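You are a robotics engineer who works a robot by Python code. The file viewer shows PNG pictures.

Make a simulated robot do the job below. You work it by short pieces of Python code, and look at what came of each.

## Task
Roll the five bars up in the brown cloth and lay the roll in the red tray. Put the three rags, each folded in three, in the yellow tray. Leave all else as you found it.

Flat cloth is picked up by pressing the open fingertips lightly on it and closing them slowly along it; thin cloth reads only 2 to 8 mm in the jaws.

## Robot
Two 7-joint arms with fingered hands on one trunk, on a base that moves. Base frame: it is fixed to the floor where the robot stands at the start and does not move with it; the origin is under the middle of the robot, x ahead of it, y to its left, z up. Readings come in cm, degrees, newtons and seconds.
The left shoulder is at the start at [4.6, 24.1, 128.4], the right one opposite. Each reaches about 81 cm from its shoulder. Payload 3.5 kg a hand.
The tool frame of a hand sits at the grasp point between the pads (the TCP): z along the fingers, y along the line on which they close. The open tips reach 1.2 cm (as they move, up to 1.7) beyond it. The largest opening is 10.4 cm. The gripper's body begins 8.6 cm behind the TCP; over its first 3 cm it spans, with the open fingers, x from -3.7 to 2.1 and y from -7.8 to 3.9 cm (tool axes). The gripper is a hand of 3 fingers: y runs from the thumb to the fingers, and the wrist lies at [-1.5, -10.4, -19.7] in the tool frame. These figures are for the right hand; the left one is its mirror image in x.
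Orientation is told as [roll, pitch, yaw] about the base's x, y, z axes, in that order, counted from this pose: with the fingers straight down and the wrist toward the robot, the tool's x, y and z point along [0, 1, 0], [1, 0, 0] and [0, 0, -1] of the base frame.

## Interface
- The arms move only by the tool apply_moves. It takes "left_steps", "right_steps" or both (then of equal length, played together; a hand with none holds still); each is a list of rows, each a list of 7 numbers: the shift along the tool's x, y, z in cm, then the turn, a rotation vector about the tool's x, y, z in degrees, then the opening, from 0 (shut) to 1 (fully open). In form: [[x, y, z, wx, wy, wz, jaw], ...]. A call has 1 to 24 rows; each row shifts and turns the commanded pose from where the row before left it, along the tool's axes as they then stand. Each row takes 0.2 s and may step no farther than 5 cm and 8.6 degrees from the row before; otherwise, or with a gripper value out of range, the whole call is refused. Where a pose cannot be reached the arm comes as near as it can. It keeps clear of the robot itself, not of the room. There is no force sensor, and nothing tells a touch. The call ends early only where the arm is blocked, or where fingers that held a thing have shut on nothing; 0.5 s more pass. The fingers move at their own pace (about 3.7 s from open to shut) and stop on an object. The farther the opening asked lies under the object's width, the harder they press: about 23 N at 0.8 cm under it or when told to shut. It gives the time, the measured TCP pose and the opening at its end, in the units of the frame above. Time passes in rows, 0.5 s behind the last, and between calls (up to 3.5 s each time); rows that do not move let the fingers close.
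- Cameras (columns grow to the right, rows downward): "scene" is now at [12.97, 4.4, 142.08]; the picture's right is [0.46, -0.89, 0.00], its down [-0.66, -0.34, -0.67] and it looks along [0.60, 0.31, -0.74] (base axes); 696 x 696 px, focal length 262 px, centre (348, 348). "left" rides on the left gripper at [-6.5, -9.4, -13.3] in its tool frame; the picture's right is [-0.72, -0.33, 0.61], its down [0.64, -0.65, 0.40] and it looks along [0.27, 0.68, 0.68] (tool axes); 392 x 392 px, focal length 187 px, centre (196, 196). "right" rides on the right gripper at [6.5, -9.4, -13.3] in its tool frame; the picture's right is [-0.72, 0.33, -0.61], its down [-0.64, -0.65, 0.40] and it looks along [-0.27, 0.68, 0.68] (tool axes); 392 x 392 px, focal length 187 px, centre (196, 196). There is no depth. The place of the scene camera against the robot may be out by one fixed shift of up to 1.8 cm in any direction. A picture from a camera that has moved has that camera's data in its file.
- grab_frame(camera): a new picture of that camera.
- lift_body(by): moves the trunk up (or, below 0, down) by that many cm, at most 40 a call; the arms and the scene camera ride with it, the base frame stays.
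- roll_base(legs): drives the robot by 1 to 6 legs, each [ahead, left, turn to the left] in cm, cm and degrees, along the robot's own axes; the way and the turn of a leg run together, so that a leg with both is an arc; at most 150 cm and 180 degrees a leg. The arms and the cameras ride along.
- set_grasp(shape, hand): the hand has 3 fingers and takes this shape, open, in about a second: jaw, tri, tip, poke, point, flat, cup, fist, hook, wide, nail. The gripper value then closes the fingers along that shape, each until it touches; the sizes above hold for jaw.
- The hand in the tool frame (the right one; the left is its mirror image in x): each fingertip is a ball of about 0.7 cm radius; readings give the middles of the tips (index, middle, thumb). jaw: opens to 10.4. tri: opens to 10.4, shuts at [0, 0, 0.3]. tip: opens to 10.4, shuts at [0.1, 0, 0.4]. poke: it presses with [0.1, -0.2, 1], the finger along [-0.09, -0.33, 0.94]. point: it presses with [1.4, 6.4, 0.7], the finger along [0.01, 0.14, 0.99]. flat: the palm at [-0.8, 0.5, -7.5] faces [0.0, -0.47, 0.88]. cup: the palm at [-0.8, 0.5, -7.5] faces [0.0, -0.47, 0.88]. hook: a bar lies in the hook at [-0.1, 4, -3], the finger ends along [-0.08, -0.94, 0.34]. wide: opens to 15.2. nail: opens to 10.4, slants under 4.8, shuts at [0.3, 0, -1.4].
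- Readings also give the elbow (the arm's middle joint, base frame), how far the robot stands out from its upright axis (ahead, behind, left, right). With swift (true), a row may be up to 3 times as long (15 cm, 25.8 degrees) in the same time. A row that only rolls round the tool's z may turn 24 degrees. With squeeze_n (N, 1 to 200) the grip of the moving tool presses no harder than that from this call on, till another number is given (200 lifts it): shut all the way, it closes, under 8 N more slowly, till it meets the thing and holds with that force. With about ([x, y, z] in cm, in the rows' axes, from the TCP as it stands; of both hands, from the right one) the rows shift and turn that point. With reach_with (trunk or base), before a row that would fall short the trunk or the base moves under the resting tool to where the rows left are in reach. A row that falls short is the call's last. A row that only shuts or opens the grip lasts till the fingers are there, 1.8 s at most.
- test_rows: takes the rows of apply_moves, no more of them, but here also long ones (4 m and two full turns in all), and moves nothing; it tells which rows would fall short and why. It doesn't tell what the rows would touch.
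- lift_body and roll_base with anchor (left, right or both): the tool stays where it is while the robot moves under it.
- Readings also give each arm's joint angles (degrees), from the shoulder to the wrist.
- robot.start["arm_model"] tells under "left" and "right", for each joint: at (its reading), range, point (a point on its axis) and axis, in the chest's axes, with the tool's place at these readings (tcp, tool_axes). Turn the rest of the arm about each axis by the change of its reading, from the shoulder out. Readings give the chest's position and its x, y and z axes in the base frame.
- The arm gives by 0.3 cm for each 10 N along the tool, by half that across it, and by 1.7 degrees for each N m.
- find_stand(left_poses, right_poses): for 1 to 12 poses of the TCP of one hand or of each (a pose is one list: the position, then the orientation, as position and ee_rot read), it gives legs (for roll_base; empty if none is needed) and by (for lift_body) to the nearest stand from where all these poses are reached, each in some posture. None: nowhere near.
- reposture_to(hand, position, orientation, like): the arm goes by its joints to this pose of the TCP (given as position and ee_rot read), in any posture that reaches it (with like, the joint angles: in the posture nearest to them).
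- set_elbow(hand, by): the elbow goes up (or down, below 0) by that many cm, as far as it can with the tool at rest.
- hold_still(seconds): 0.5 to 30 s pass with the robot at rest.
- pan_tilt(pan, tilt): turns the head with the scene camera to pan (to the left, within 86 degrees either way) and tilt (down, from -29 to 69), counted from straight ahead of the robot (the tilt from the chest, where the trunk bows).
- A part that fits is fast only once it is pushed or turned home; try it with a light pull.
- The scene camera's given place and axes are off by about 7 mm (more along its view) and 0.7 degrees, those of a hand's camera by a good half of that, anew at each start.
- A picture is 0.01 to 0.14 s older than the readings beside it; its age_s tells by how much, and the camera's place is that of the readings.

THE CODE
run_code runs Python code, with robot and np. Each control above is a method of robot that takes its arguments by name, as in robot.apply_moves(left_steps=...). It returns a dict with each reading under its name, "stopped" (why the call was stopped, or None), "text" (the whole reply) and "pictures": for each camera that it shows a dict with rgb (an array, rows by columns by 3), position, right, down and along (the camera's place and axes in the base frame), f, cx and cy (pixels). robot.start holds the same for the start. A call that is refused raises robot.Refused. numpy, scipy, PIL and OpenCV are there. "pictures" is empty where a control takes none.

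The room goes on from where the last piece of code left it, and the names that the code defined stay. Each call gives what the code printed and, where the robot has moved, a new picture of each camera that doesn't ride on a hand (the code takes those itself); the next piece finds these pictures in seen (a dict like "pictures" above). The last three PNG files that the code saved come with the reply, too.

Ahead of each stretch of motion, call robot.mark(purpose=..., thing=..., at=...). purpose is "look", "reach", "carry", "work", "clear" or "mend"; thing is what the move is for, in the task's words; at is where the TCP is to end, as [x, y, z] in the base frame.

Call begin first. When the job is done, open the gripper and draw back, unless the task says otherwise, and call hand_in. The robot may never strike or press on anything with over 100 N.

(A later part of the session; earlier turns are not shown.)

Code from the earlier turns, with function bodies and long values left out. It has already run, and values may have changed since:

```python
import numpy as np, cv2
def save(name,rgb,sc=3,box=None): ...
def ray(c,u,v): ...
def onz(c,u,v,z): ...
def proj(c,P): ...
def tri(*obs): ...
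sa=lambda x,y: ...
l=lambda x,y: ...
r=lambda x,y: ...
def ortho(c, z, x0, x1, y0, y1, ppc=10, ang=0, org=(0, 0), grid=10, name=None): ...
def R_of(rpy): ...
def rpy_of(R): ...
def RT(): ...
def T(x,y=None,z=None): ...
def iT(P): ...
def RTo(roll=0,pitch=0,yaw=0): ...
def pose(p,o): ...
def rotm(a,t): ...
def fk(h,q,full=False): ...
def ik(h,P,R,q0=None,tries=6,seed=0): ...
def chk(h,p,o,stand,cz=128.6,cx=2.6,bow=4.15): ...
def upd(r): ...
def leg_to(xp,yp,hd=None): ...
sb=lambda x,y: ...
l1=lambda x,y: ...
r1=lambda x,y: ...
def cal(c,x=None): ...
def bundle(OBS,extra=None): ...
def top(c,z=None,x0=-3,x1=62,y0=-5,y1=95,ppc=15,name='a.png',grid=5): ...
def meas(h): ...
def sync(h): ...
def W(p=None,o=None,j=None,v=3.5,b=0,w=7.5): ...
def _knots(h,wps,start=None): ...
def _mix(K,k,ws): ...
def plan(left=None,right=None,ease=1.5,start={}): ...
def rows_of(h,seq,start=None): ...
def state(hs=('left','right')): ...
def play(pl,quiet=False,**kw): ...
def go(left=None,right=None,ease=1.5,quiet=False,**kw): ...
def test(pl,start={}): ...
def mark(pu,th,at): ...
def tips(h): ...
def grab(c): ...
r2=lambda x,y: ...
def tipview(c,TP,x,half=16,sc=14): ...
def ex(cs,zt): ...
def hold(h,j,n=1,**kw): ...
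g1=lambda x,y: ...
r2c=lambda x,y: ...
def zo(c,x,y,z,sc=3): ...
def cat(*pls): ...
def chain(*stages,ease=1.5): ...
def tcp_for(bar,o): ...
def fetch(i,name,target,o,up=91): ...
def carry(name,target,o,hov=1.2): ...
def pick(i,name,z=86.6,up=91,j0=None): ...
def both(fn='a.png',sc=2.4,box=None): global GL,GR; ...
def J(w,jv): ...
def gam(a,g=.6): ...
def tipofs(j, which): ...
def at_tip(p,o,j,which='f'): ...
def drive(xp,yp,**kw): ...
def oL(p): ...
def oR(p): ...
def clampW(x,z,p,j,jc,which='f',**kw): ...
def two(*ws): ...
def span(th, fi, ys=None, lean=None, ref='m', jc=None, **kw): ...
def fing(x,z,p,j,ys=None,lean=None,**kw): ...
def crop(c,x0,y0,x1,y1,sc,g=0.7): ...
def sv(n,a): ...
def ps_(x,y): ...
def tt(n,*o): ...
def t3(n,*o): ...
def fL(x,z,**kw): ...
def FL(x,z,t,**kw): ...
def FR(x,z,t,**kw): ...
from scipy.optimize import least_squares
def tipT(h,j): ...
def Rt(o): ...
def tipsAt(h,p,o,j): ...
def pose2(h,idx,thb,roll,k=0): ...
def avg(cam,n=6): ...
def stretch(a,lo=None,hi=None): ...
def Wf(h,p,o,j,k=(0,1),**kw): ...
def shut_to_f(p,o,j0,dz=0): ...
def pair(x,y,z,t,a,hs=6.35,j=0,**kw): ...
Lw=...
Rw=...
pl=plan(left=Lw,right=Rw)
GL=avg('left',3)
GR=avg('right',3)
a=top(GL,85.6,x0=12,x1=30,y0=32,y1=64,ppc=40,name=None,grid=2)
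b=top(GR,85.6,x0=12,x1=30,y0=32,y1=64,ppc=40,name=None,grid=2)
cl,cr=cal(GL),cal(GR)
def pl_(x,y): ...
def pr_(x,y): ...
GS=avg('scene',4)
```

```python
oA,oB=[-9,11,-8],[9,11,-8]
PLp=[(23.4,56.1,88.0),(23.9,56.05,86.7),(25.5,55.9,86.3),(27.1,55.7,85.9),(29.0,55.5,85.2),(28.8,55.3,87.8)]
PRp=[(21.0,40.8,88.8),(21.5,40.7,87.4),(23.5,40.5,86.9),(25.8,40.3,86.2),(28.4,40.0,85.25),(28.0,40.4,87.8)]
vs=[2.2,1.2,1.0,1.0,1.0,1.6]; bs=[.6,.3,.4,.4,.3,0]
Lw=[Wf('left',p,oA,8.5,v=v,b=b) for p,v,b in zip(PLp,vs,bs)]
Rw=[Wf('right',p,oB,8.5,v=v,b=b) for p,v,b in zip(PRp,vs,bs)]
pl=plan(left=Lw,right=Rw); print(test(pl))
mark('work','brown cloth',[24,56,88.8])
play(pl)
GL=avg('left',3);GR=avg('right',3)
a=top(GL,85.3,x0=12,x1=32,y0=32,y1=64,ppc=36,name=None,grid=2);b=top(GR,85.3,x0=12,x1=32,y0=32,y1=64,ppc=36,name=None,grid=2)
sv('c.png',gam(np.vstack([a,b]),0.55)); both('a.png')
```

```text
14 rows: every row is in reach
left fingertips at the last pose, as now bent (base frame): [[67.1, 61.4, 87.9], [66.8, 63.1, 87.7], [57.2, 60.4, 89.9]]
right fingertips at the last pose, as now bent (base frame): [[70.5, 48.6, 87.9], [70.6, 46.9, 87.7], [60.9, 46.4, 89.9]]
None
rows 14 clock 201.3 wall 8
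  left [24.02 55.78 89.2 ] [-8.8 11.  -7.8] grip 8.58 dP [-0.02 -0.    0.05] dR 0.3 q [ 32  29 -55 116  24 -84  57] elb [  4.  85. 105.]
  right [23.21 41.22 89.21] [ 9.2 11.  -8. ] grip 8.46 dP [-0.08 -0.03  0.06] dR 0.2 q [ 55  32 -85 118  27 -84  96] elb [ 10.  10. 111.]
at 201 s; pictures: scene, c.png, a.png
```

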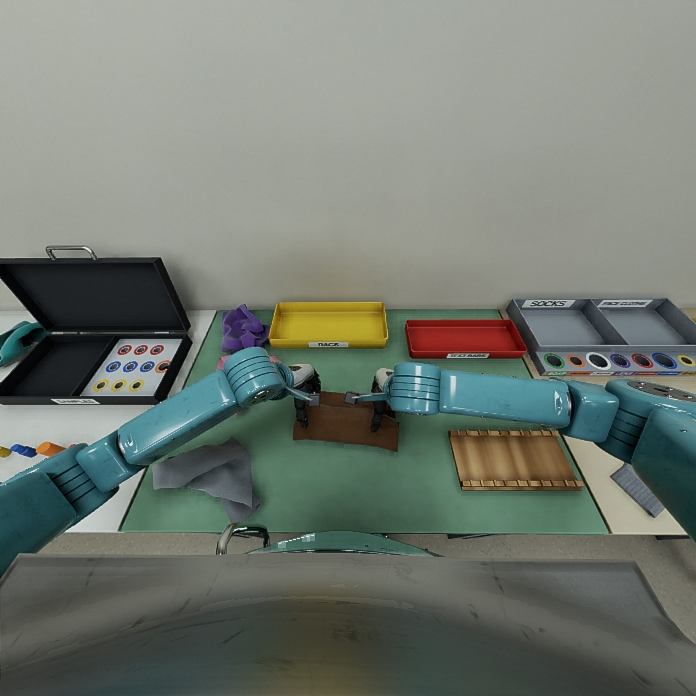

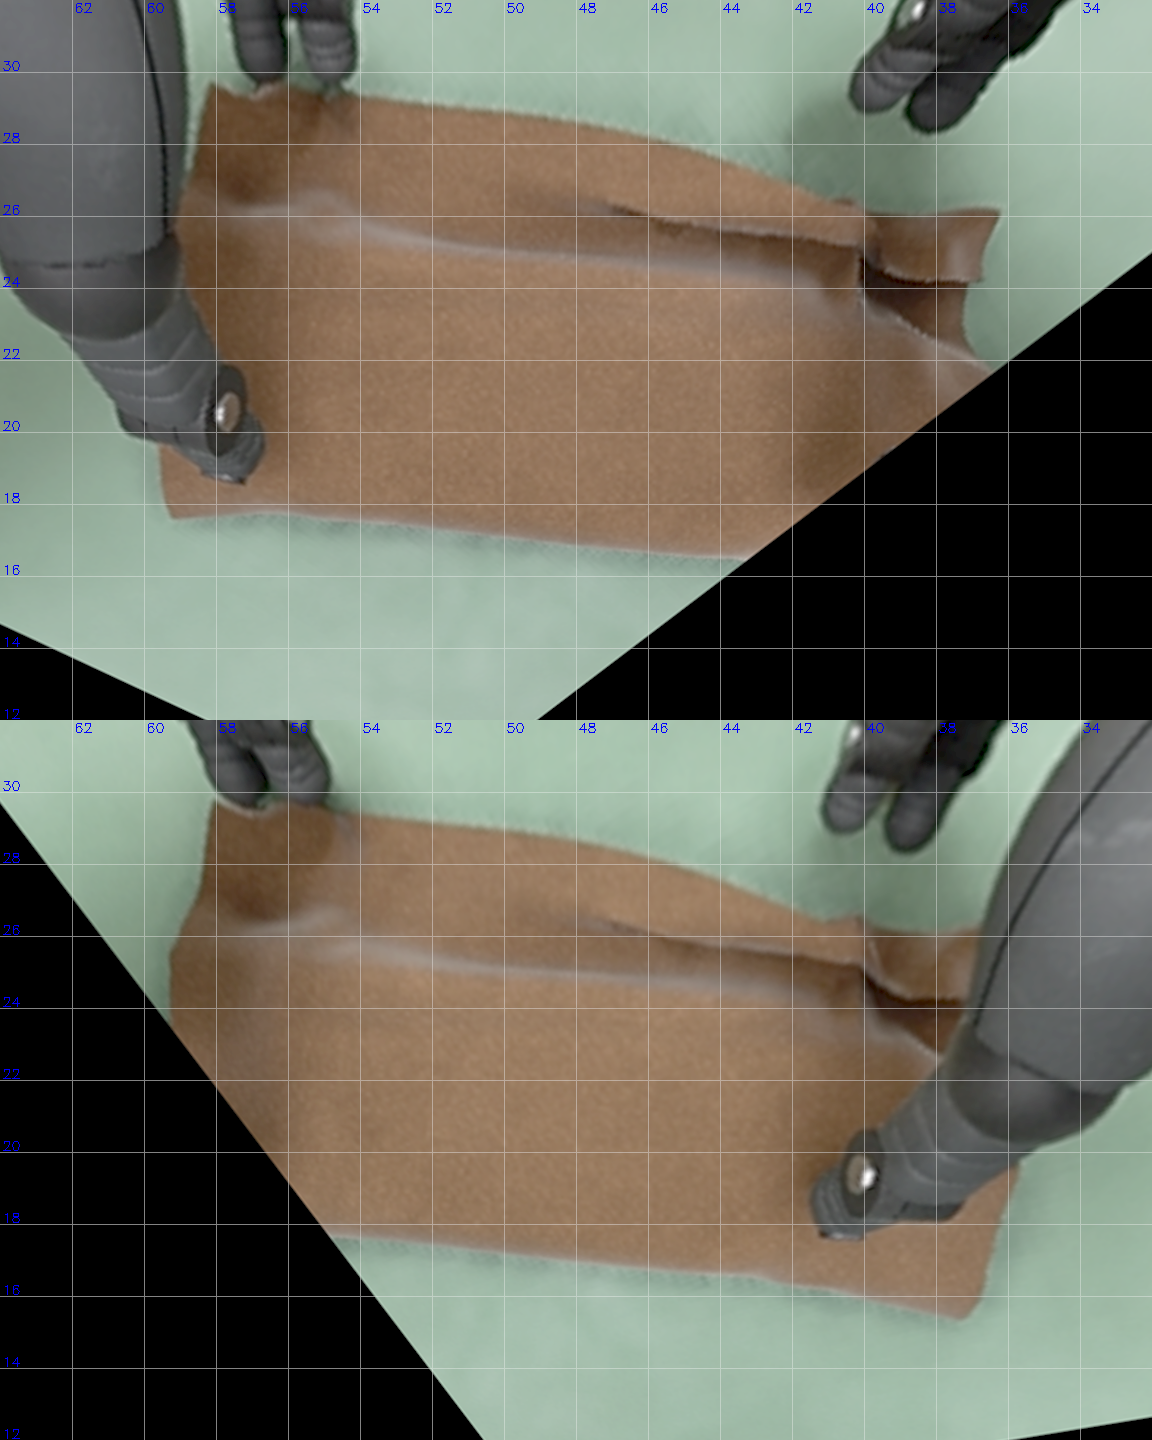

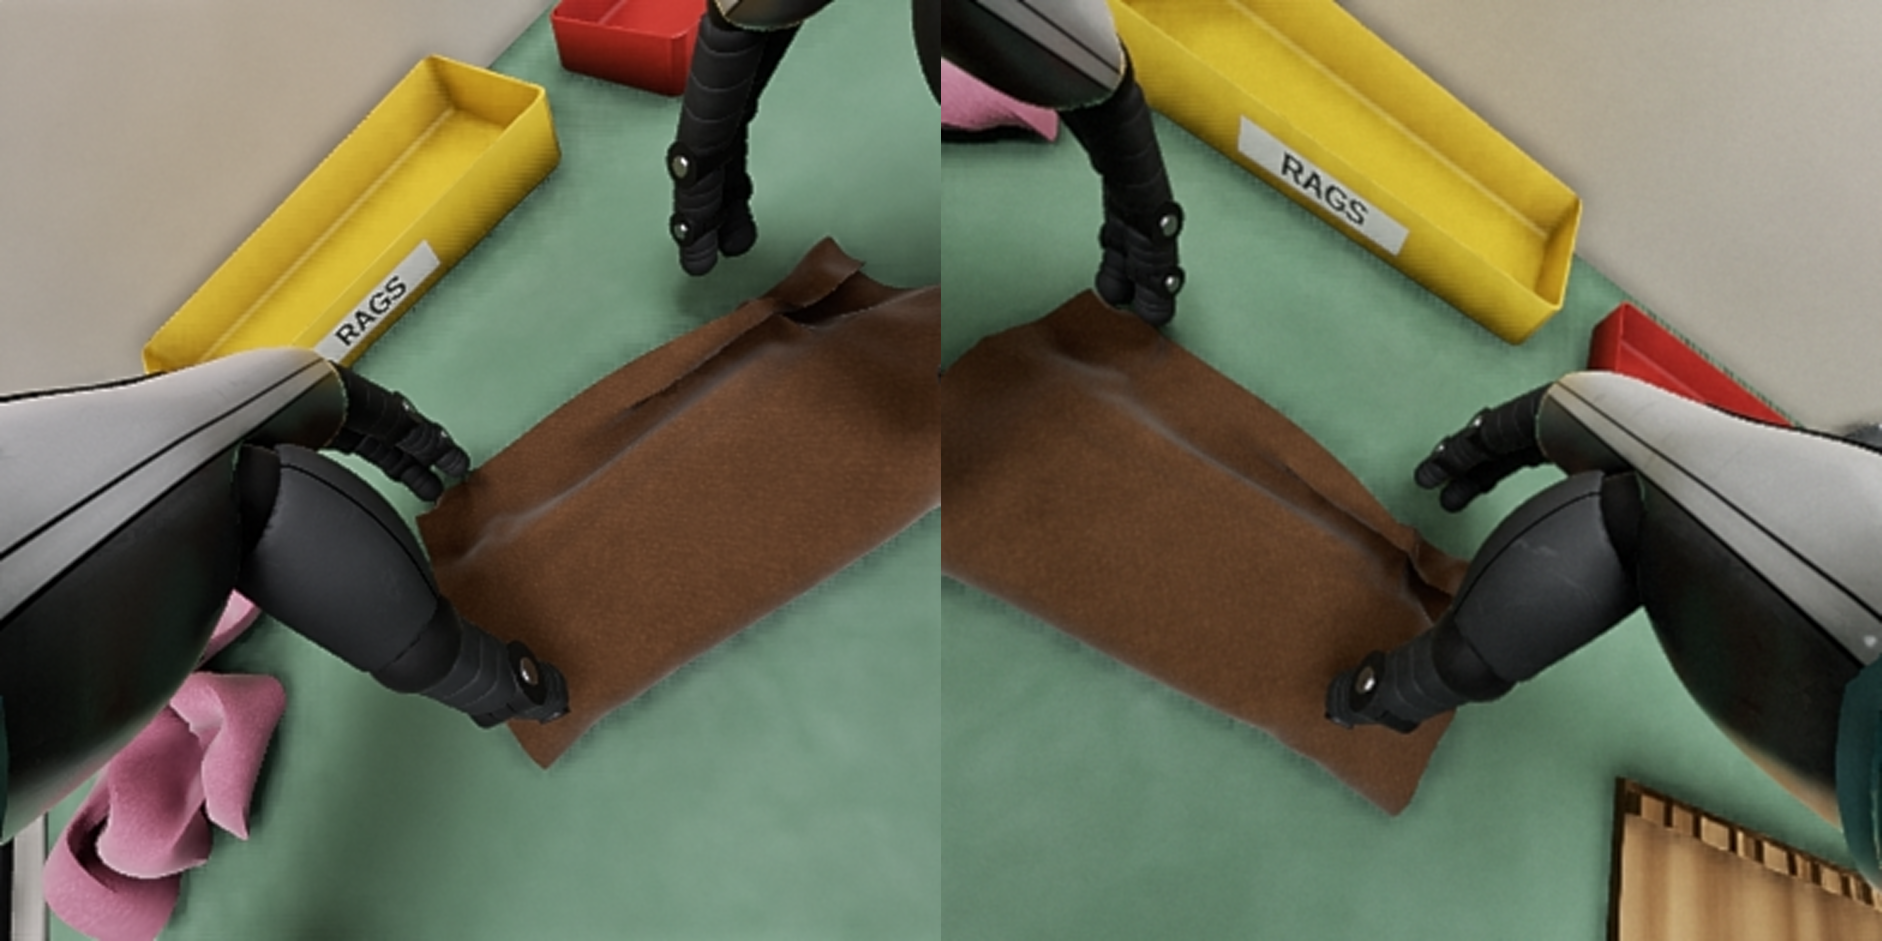

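```python
oCL,oCR=[-13,-2,-7],[13,-2,-7]
def cpose(h,o,xy,j,zmid):
    t=tipsAt(h,[0,0,0],o,j); return np.array([xy[0],xy[1],zmid-t[1,2]])
cL=cpose('left',oCL,(21.35,54.3),9,84.98); cR=cpose('right',oCR,(19.95,42.3),9,84.95)
print(tipsAt('left',cL,oCL,9),tipsAt('right',cR,oCR,9))
mark('reach','roll',cL)
go(left=[W(cL+[0,0,2.4],oCL,9.1,v=2,b=0.6),W(cL,oCL,9.1,v=1.0),J(W(cL+[0,0,0.03],oCL,6.3),0.45)],
   right=[W(cR+[0,0,2.4],oCR,9.1,v=2,b=0.6),W(cR,oCR,9.1,v=1.0),J(W(cR+[0,0,0.03],oCR,6.0),0.45)],squeeze_n=16)
print(tips('left'),tips('right'))
both('a.png')
```

```text
[[26.43458113 53.00055614 85.36218383]
 [26.64969573 54.64301199 84.98      ]
 [16.14446158 54.86210201 84.90154674]] [[25.19791126 42.33077332 85.33218383]
 [25.00929001 40.68506449 84.95      ]
 [14.76310353 43.01392854 84.87154674]]
rows 13 clock 205.4 wall 14
  left [21.37 54.31 85.81] [-13.2  -2.5  -7. ] grip 6.51 dP [0.02 0.01 0.36] dR 0.5 q [ 19  33 -60 120   0 -67  67] elb [ -2.  86. 103.]
  right [19.89 42.27 85.6 ] [12.9 -2.1 -7.1] grip 6.75 dP [-0.06 -0.03  0.18] dR 0.2 q [ 45  33 -94 121  -2 -82 106] elb [  7.  10. 108.]
[[25.21407382 53.14847144 85.68148318]
 [25.59023826 54.78590238 85.36872094]
 [17.5047695  54.80577288 85.36830792]] [[23.95935412 42.42630417 85.4162783 ]
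 [23.90050858 40.72834071 85.10586357]
 [15.94458331 42.8612358  85.18959934]]
at 205 s; pictures: scene, a.png
```

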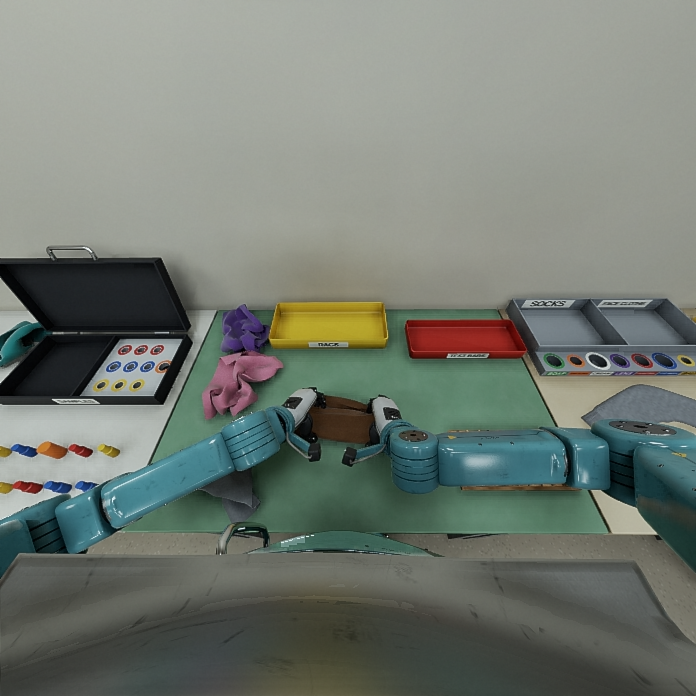

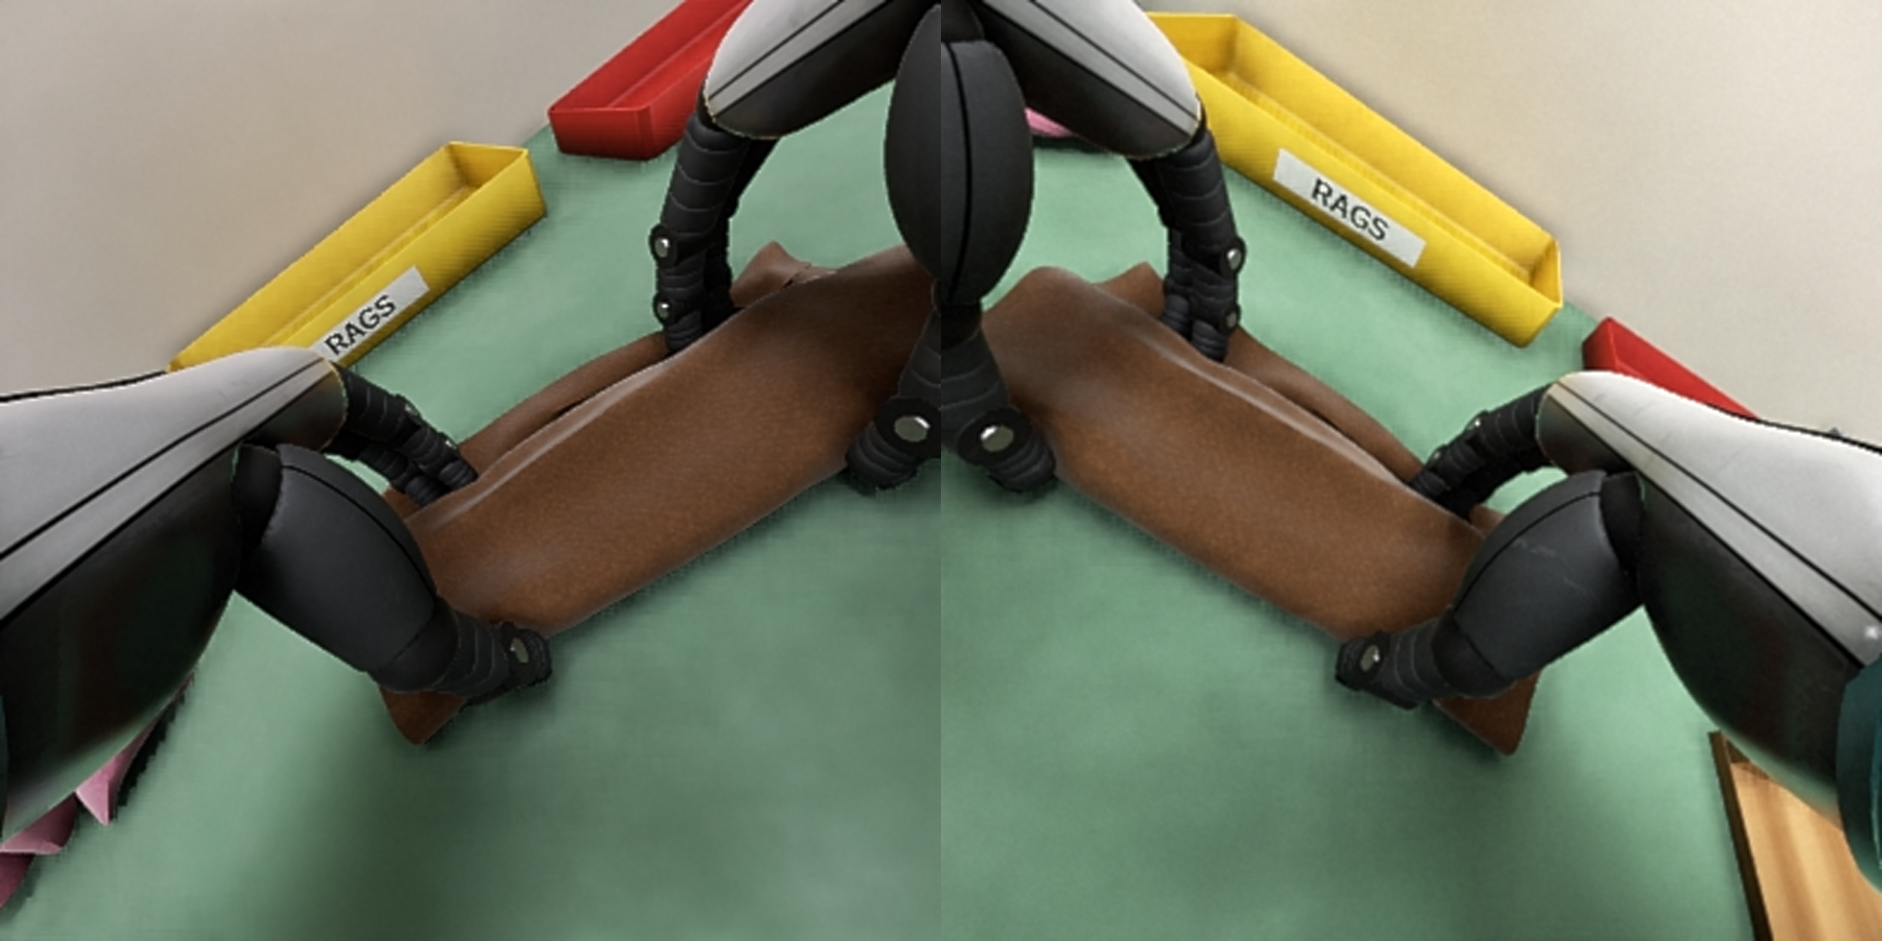

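```python
mark('work','roll',cL)
go(left=[J(W(cL+[0,0,0.05],oCL,3.8),0.35)],right=[J(W(cR+[0,0,0.05],oCR,3.8),0.35)])
print(tips('left'),tips('right'))
both('a.png')
```

```text
rows 9 clock 207.4 wall 13
  left [21.39 54.32 85.75] [-13.1  -2.4  -6.9] grip 6.44 dP [0.04 0.02 0.28] dR 0.4 q [ 19  33 -60 120   1 -67  67] elb [ -2.  86. 103.]
  right [19.89 42.27 85.59] [13.  -2.1 -7.1] grip 6.75 dP [-0.06 -0.03  0.15] dR 0.1 q [ 45  33 -94 121  -2 -82 106] elb [  7.  10. 108.]
[[25.23805345 53.15933051 85.6133756 ]
 [25.61076281 54.79804779 85.30322497]
 [17.41543864 54.79754132 85.27387171]] [[23.95938344 42.42688147 85.40743089]
 [23.90071371 40.72945407 85.09406515]
 [15.94463379 42.86169369 85.17977678]]
at 207 s; pictures: scene, a.png
```

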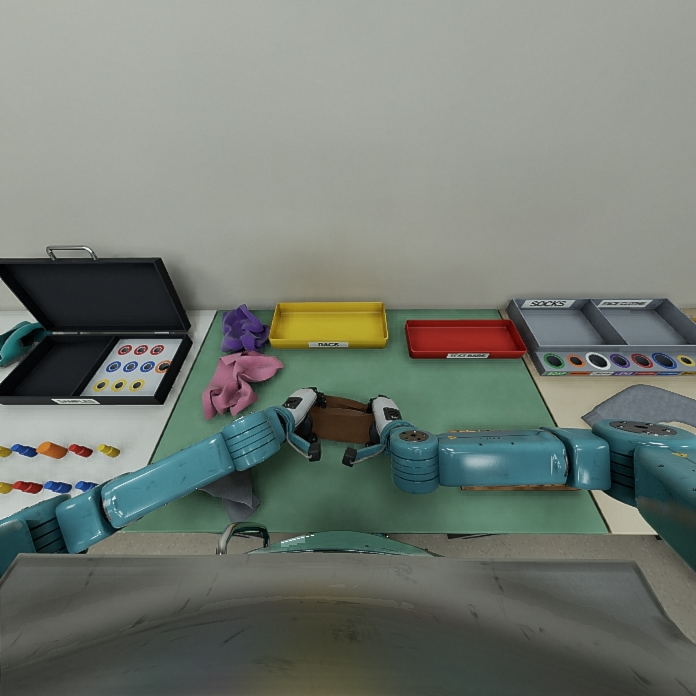

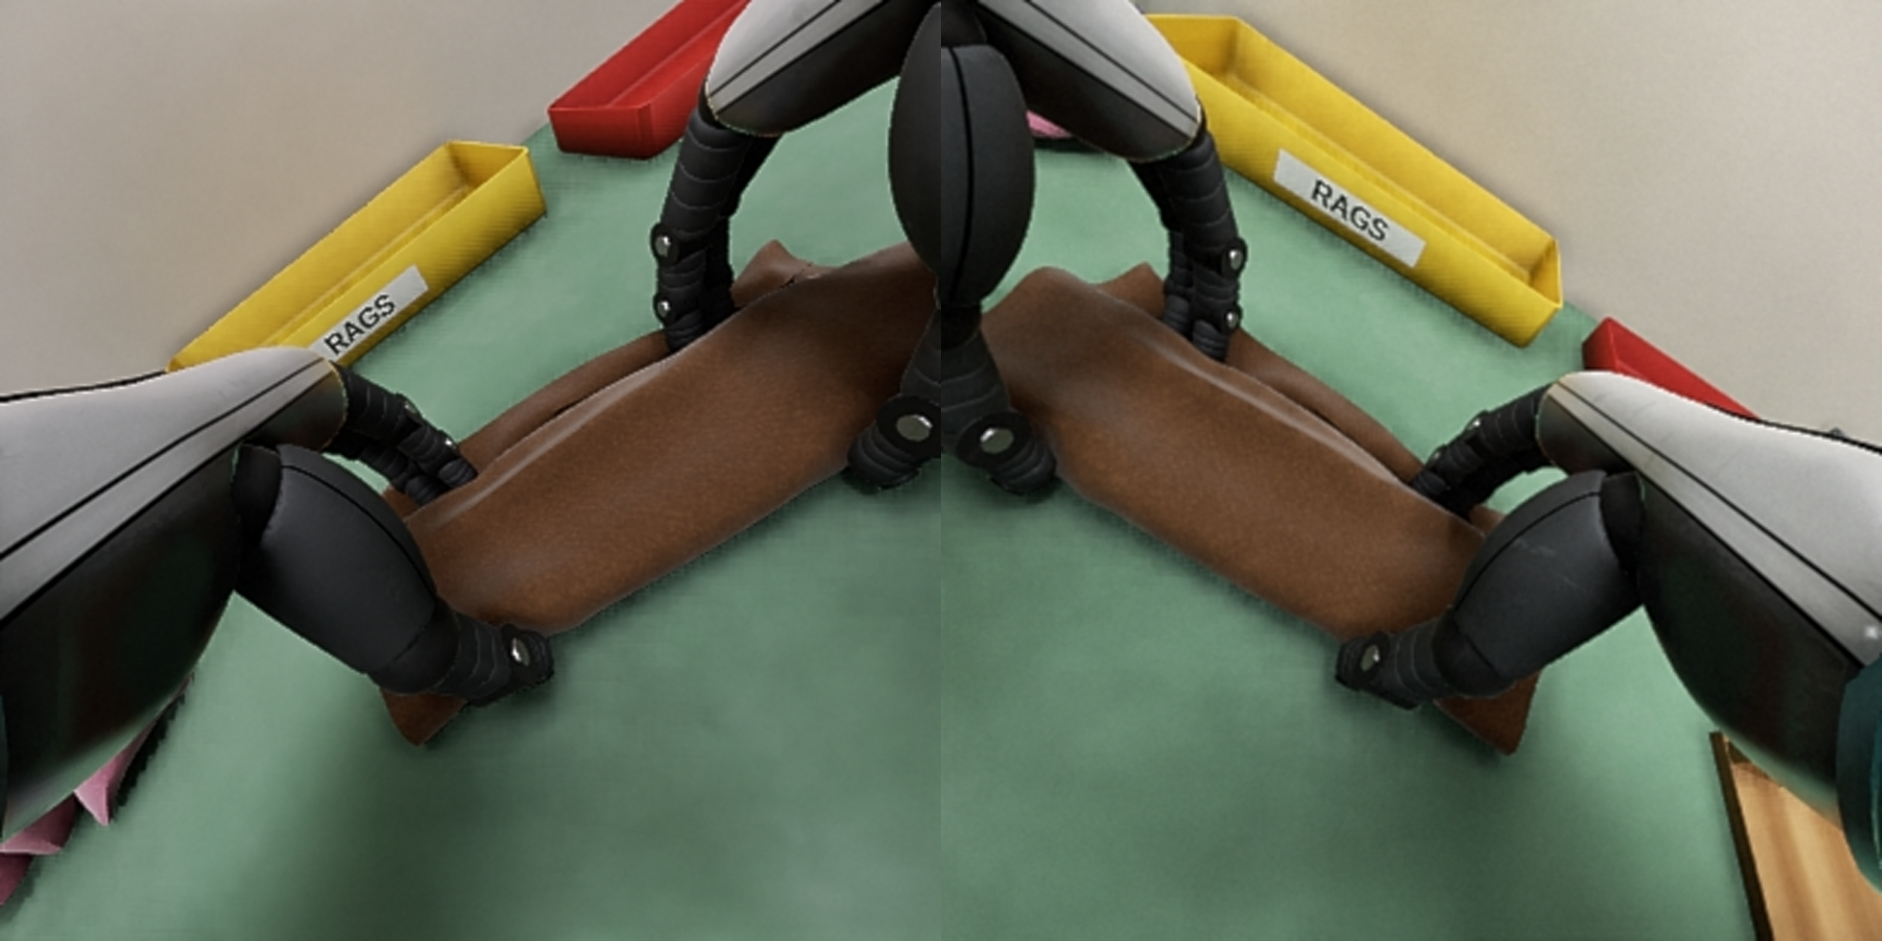

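```python
go(left=[W(cL+[0,0,1.35],oCL,2.5,v=0.25)],right=[W(cR+[0,0,1.3],oCR,2.5,v=0.25)])
print(tips('left'),tips('right'))
both('a.png')
```

```text
rows 7 clock 210.5 wall 21
  left [21.37 54.33 86.77] [-13.   -2.1  -6.9] grip 3.0 dP [0.02 0.03 0.  ] dR 0.1 q [ 20  33 -59 122   2 -70  66] elb [ -2.  86. 103.]
  right [19.96 42.28 86.78] [12.9 -2.2 -7. ] grip 3.51 dP [ 0.01 -0.02  0.09] dR 0.2 q [ 46  33 -94 123  -1 -84 106] elb [  7.  10. 108.]
[[23.1336115  53.45602746 86.74347508]
 [23.54694976 55.0639431  86.27876146]
 [20.26679658 54.32466128 86.70049298]] [[22.10091603 42.73821146 86.7264577 ]
 [22.31960447 40.9458625  86.33128615]
 [18.2043069  42.59756377 86.66356441]]
at 211 s; pictures: scene, a.png
```

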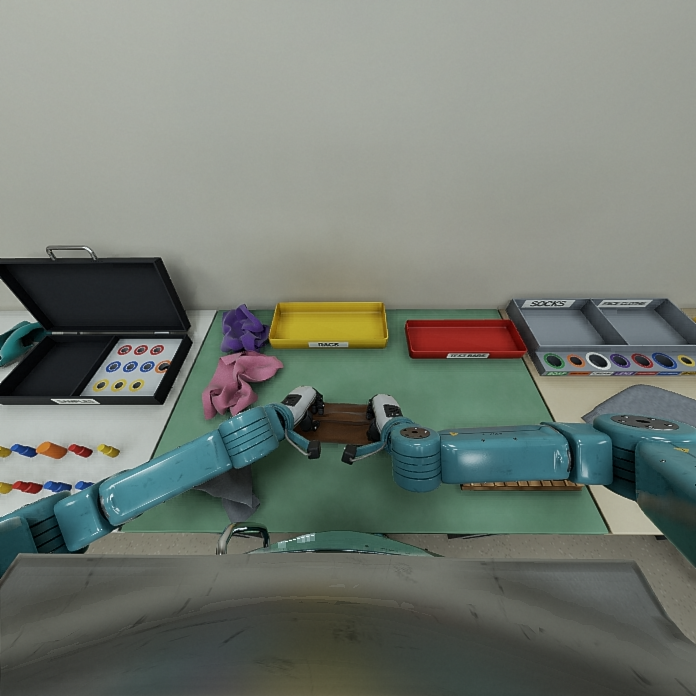

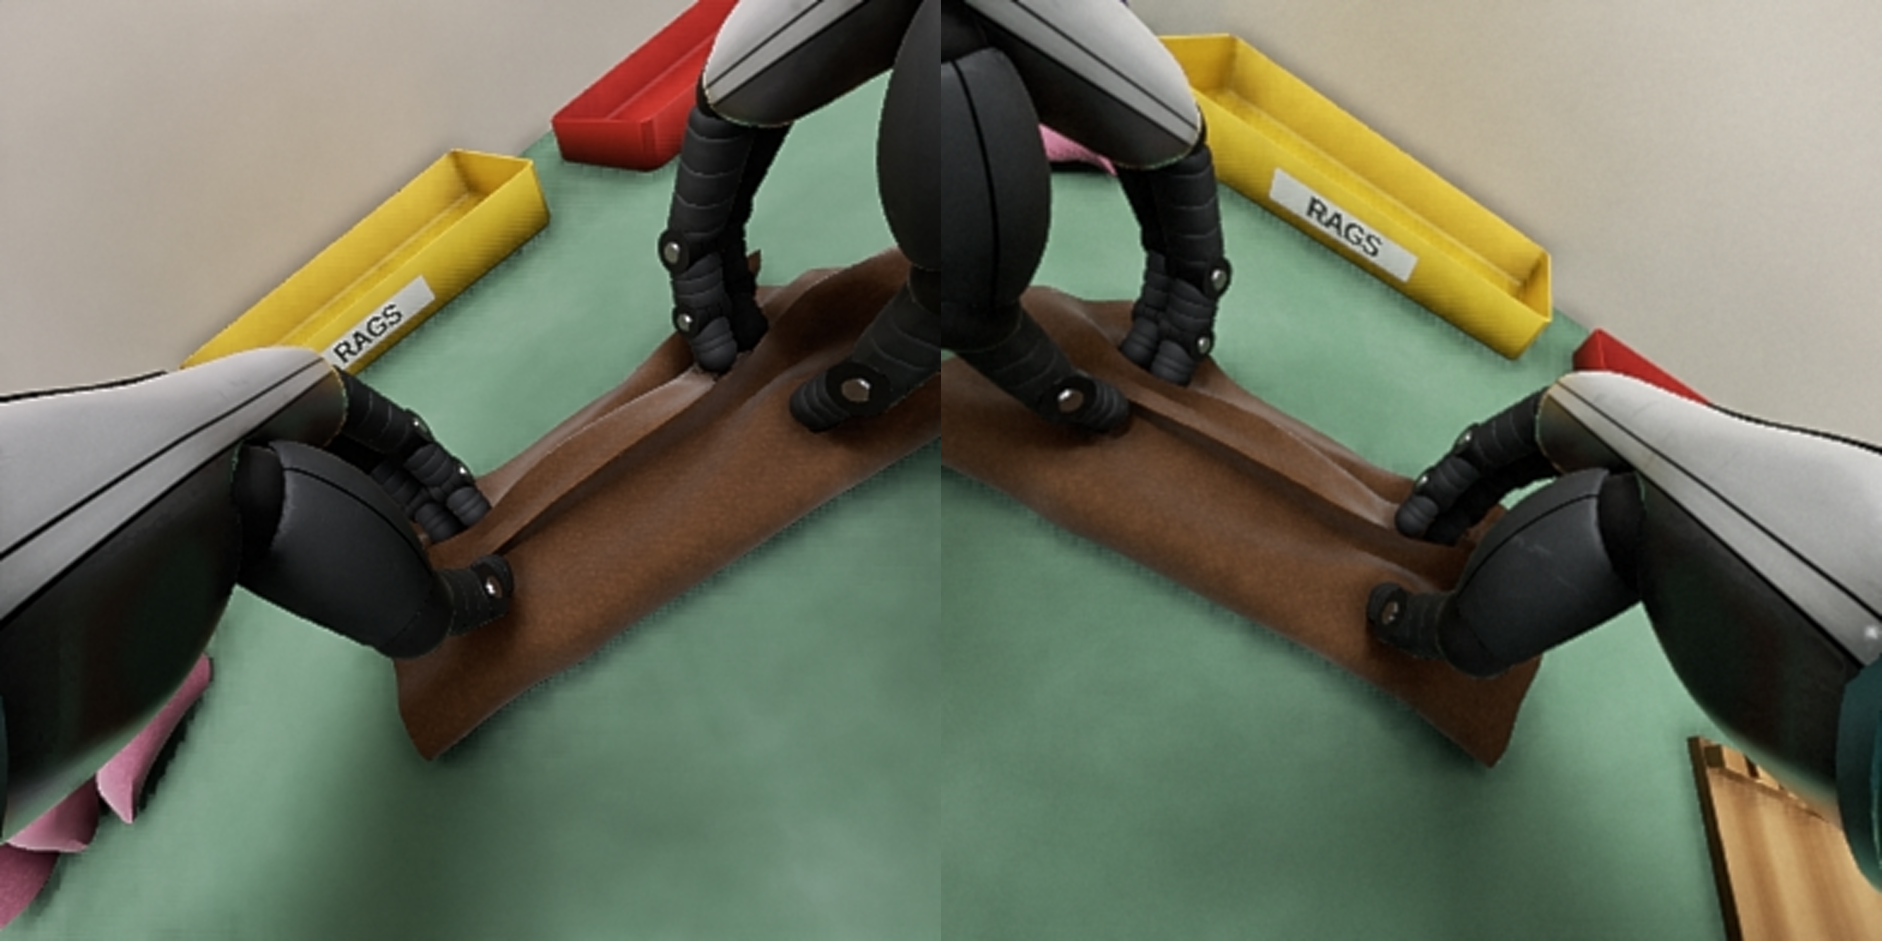

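```python
GL=avg('left',3);GR=avg('right',3);GS=avg('scene',4)
sv('a.png',crop(GL,150,90,392,325,5.5,0.55))
a=top(GL,85.3,x0=12,x1=32,y0=32,y1=64,ppc=36,name=None,grid=2);b=top(GR,85.3,x0=12,x1=32,y0=32,y1=64,ppc=36,name=None,grid=2)
sv('c.png',gam(np.vstack([a,b]),0.55))
sv('b.png',crop(GS,295,385,395,455,13,0.55))
```

```text
at 212 s; pictures: a.png, c.png, b.png
```

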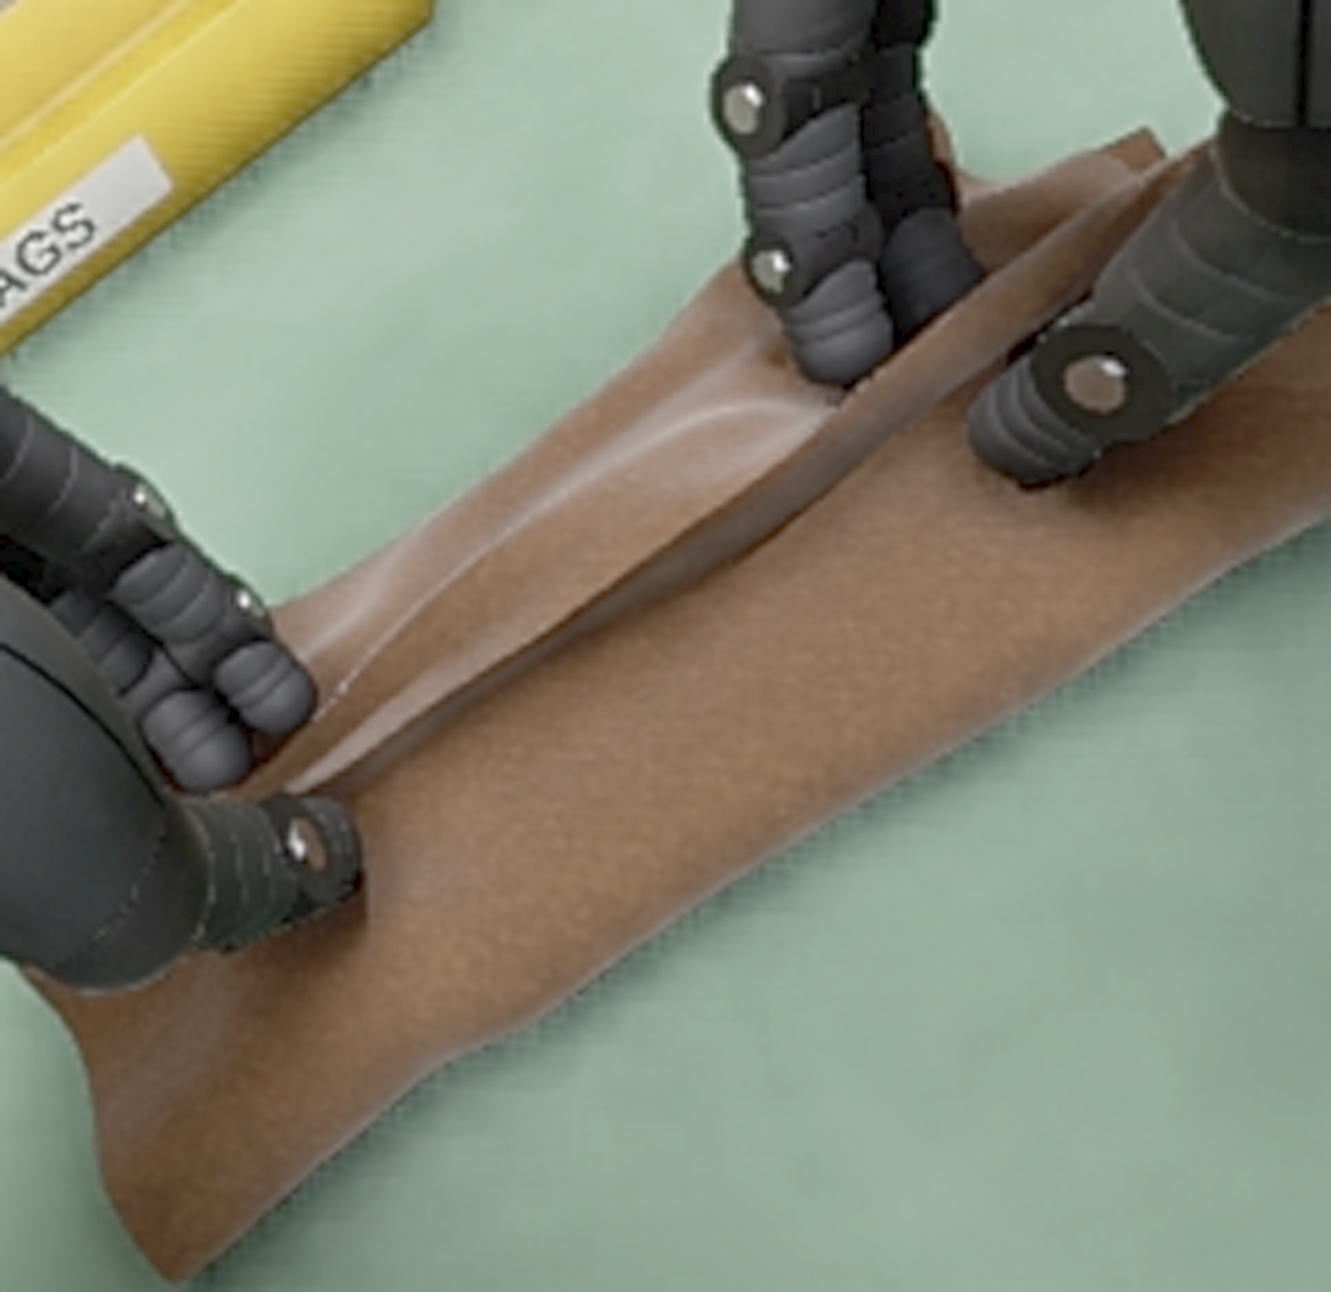

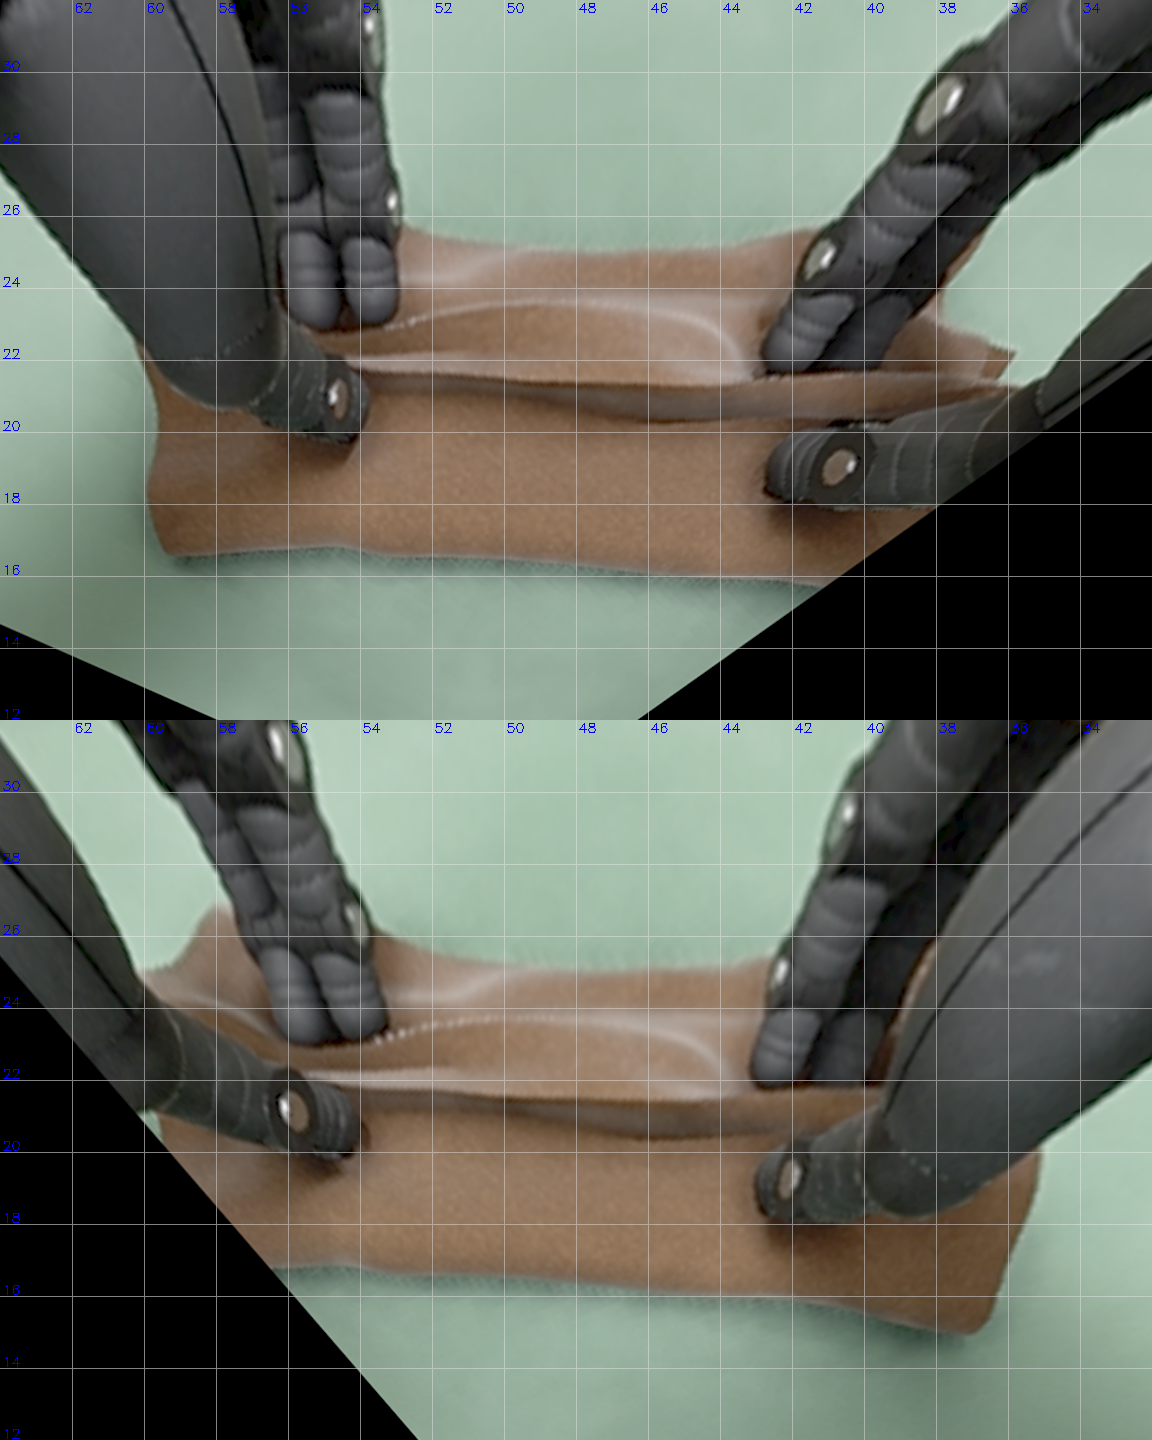

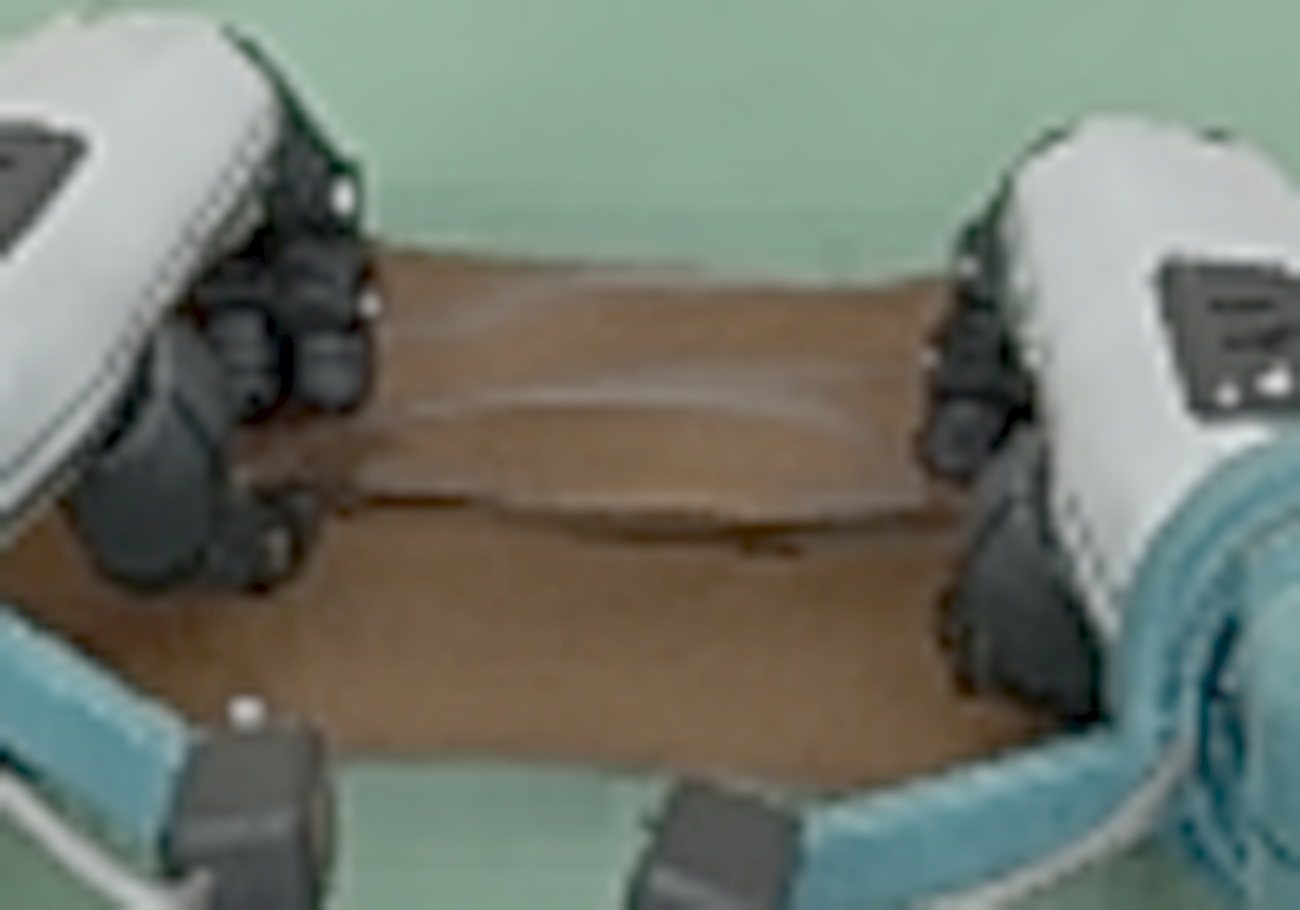

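```python
def sp(h,y,th,fi,lean=13,yaw=0,jc=None,**kw):
    """thumb centre (x,z), middle finger centre (x,z); y = y' of TCP"""
    r=-lean if h=='left' else lean
    def f(v):
        t=tipsAt(h,[v[0],y,v[1]],[r,v[2],yaw],v[3])
        return [t[2,0]-th[0],t[2,2]-th[1],t[1,0]-fi[0],t[1,2]-fi[1]]
    d=np.array(fi)-th
    v=least_squares(f,[(th[0]+fi[0])/2,(th[1]+fi[1])/2,-np.degrees(np.arctan2(d[1],d[0])),np.hypot(*d)-1.45]).x
    if kw.pop('show',False): print(h,np.round(v,2))
    return W([v[0],y,v[1]],[r,v[2],yaw],max(v[3],0) if jc is None else jc,**kw)
PT=[((19.9,86.75),(23.8,86.1),1.0),((18.6,86.8),(24.9,85.8),1.0),((17.6,86.8),(25.8,85.3),1.0),((16.8,86.6),(26.6,84.98),1.0),((16.2,86.4),(27.5,84.95),1.0),((16.0,86.6),(27.0,86.3),1.2)]
Lw=[J(sp('left',54.3,a,b,yaw=-7,v=v,show=True),0.55) for a,b,v in PT]
Rw=[J(sp('right',42.3,(a[0]-1.4-(0.5 if i==0 else 0),a[1]),(b[0]-1.3,b[1]),yaw=-7,v=v,show=True),0.55) for i,(a,b,v) in enumerate(PT)]
mark('mend','brown cloth',[21.5,54.3,86.9])
go(left=Lw,right=Rw)
GL=avg('left',3);GR=avg('right',3)
a=top(GL,85.3,x0=12,x1=32,y0=32,y1=64,ppc=36,name=None,grid=2);b=top(GR,85.3,x0=12,x1=32,y0=32,y1=64,ppc=36,name=None,grid=2)
sv('c.png',gam(np.vstack([a,b]),0.55)); both('a.png')
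```

```text
left [21.86 86.89  5.45  2.39]
left [21.77 86.77  6.53  4.84]
left [21.74 86.52  8.47  6.81]
left [21.73 86.26  7.78  8.42]
left [21.87 86.14  5.9   9.89]
left [2.147e+01 8.692e+01 7.000e-02 9.500e+00]
right [20.37 86.9   4.45  3.25]
right [20.53 86.77  6.18  5.2 ]
right [20.5  86.52  8.11  7.17]
right [20.49 86.26  7.5   8.78]
right [20.63 86.14  5.71 10.25]
right [2.023e+01 8.692e+01 7.000e-02 9.860e+00]
rows 18 clock 216.6 wall 35
  left [21.44 54.22 86.97] [-13.1   0.   -7. ] grip 9.55 dP [-0.03 -0.08  0.05] dR 0.1 q [ 21  32 -58 121   5 -71  65] elb [ -1.  86. 103.]
  right [20.22 42.29 86.94] [13.1 -0.1 -7.1] grip 9.67 dP [-0.01 -0.01  0.02] dR 0.2 q [ 47  33 -92 123   3 -83 105] elb [  8.  10. 109.]
at 217 s; pictures: scene, c.png, a.png
```

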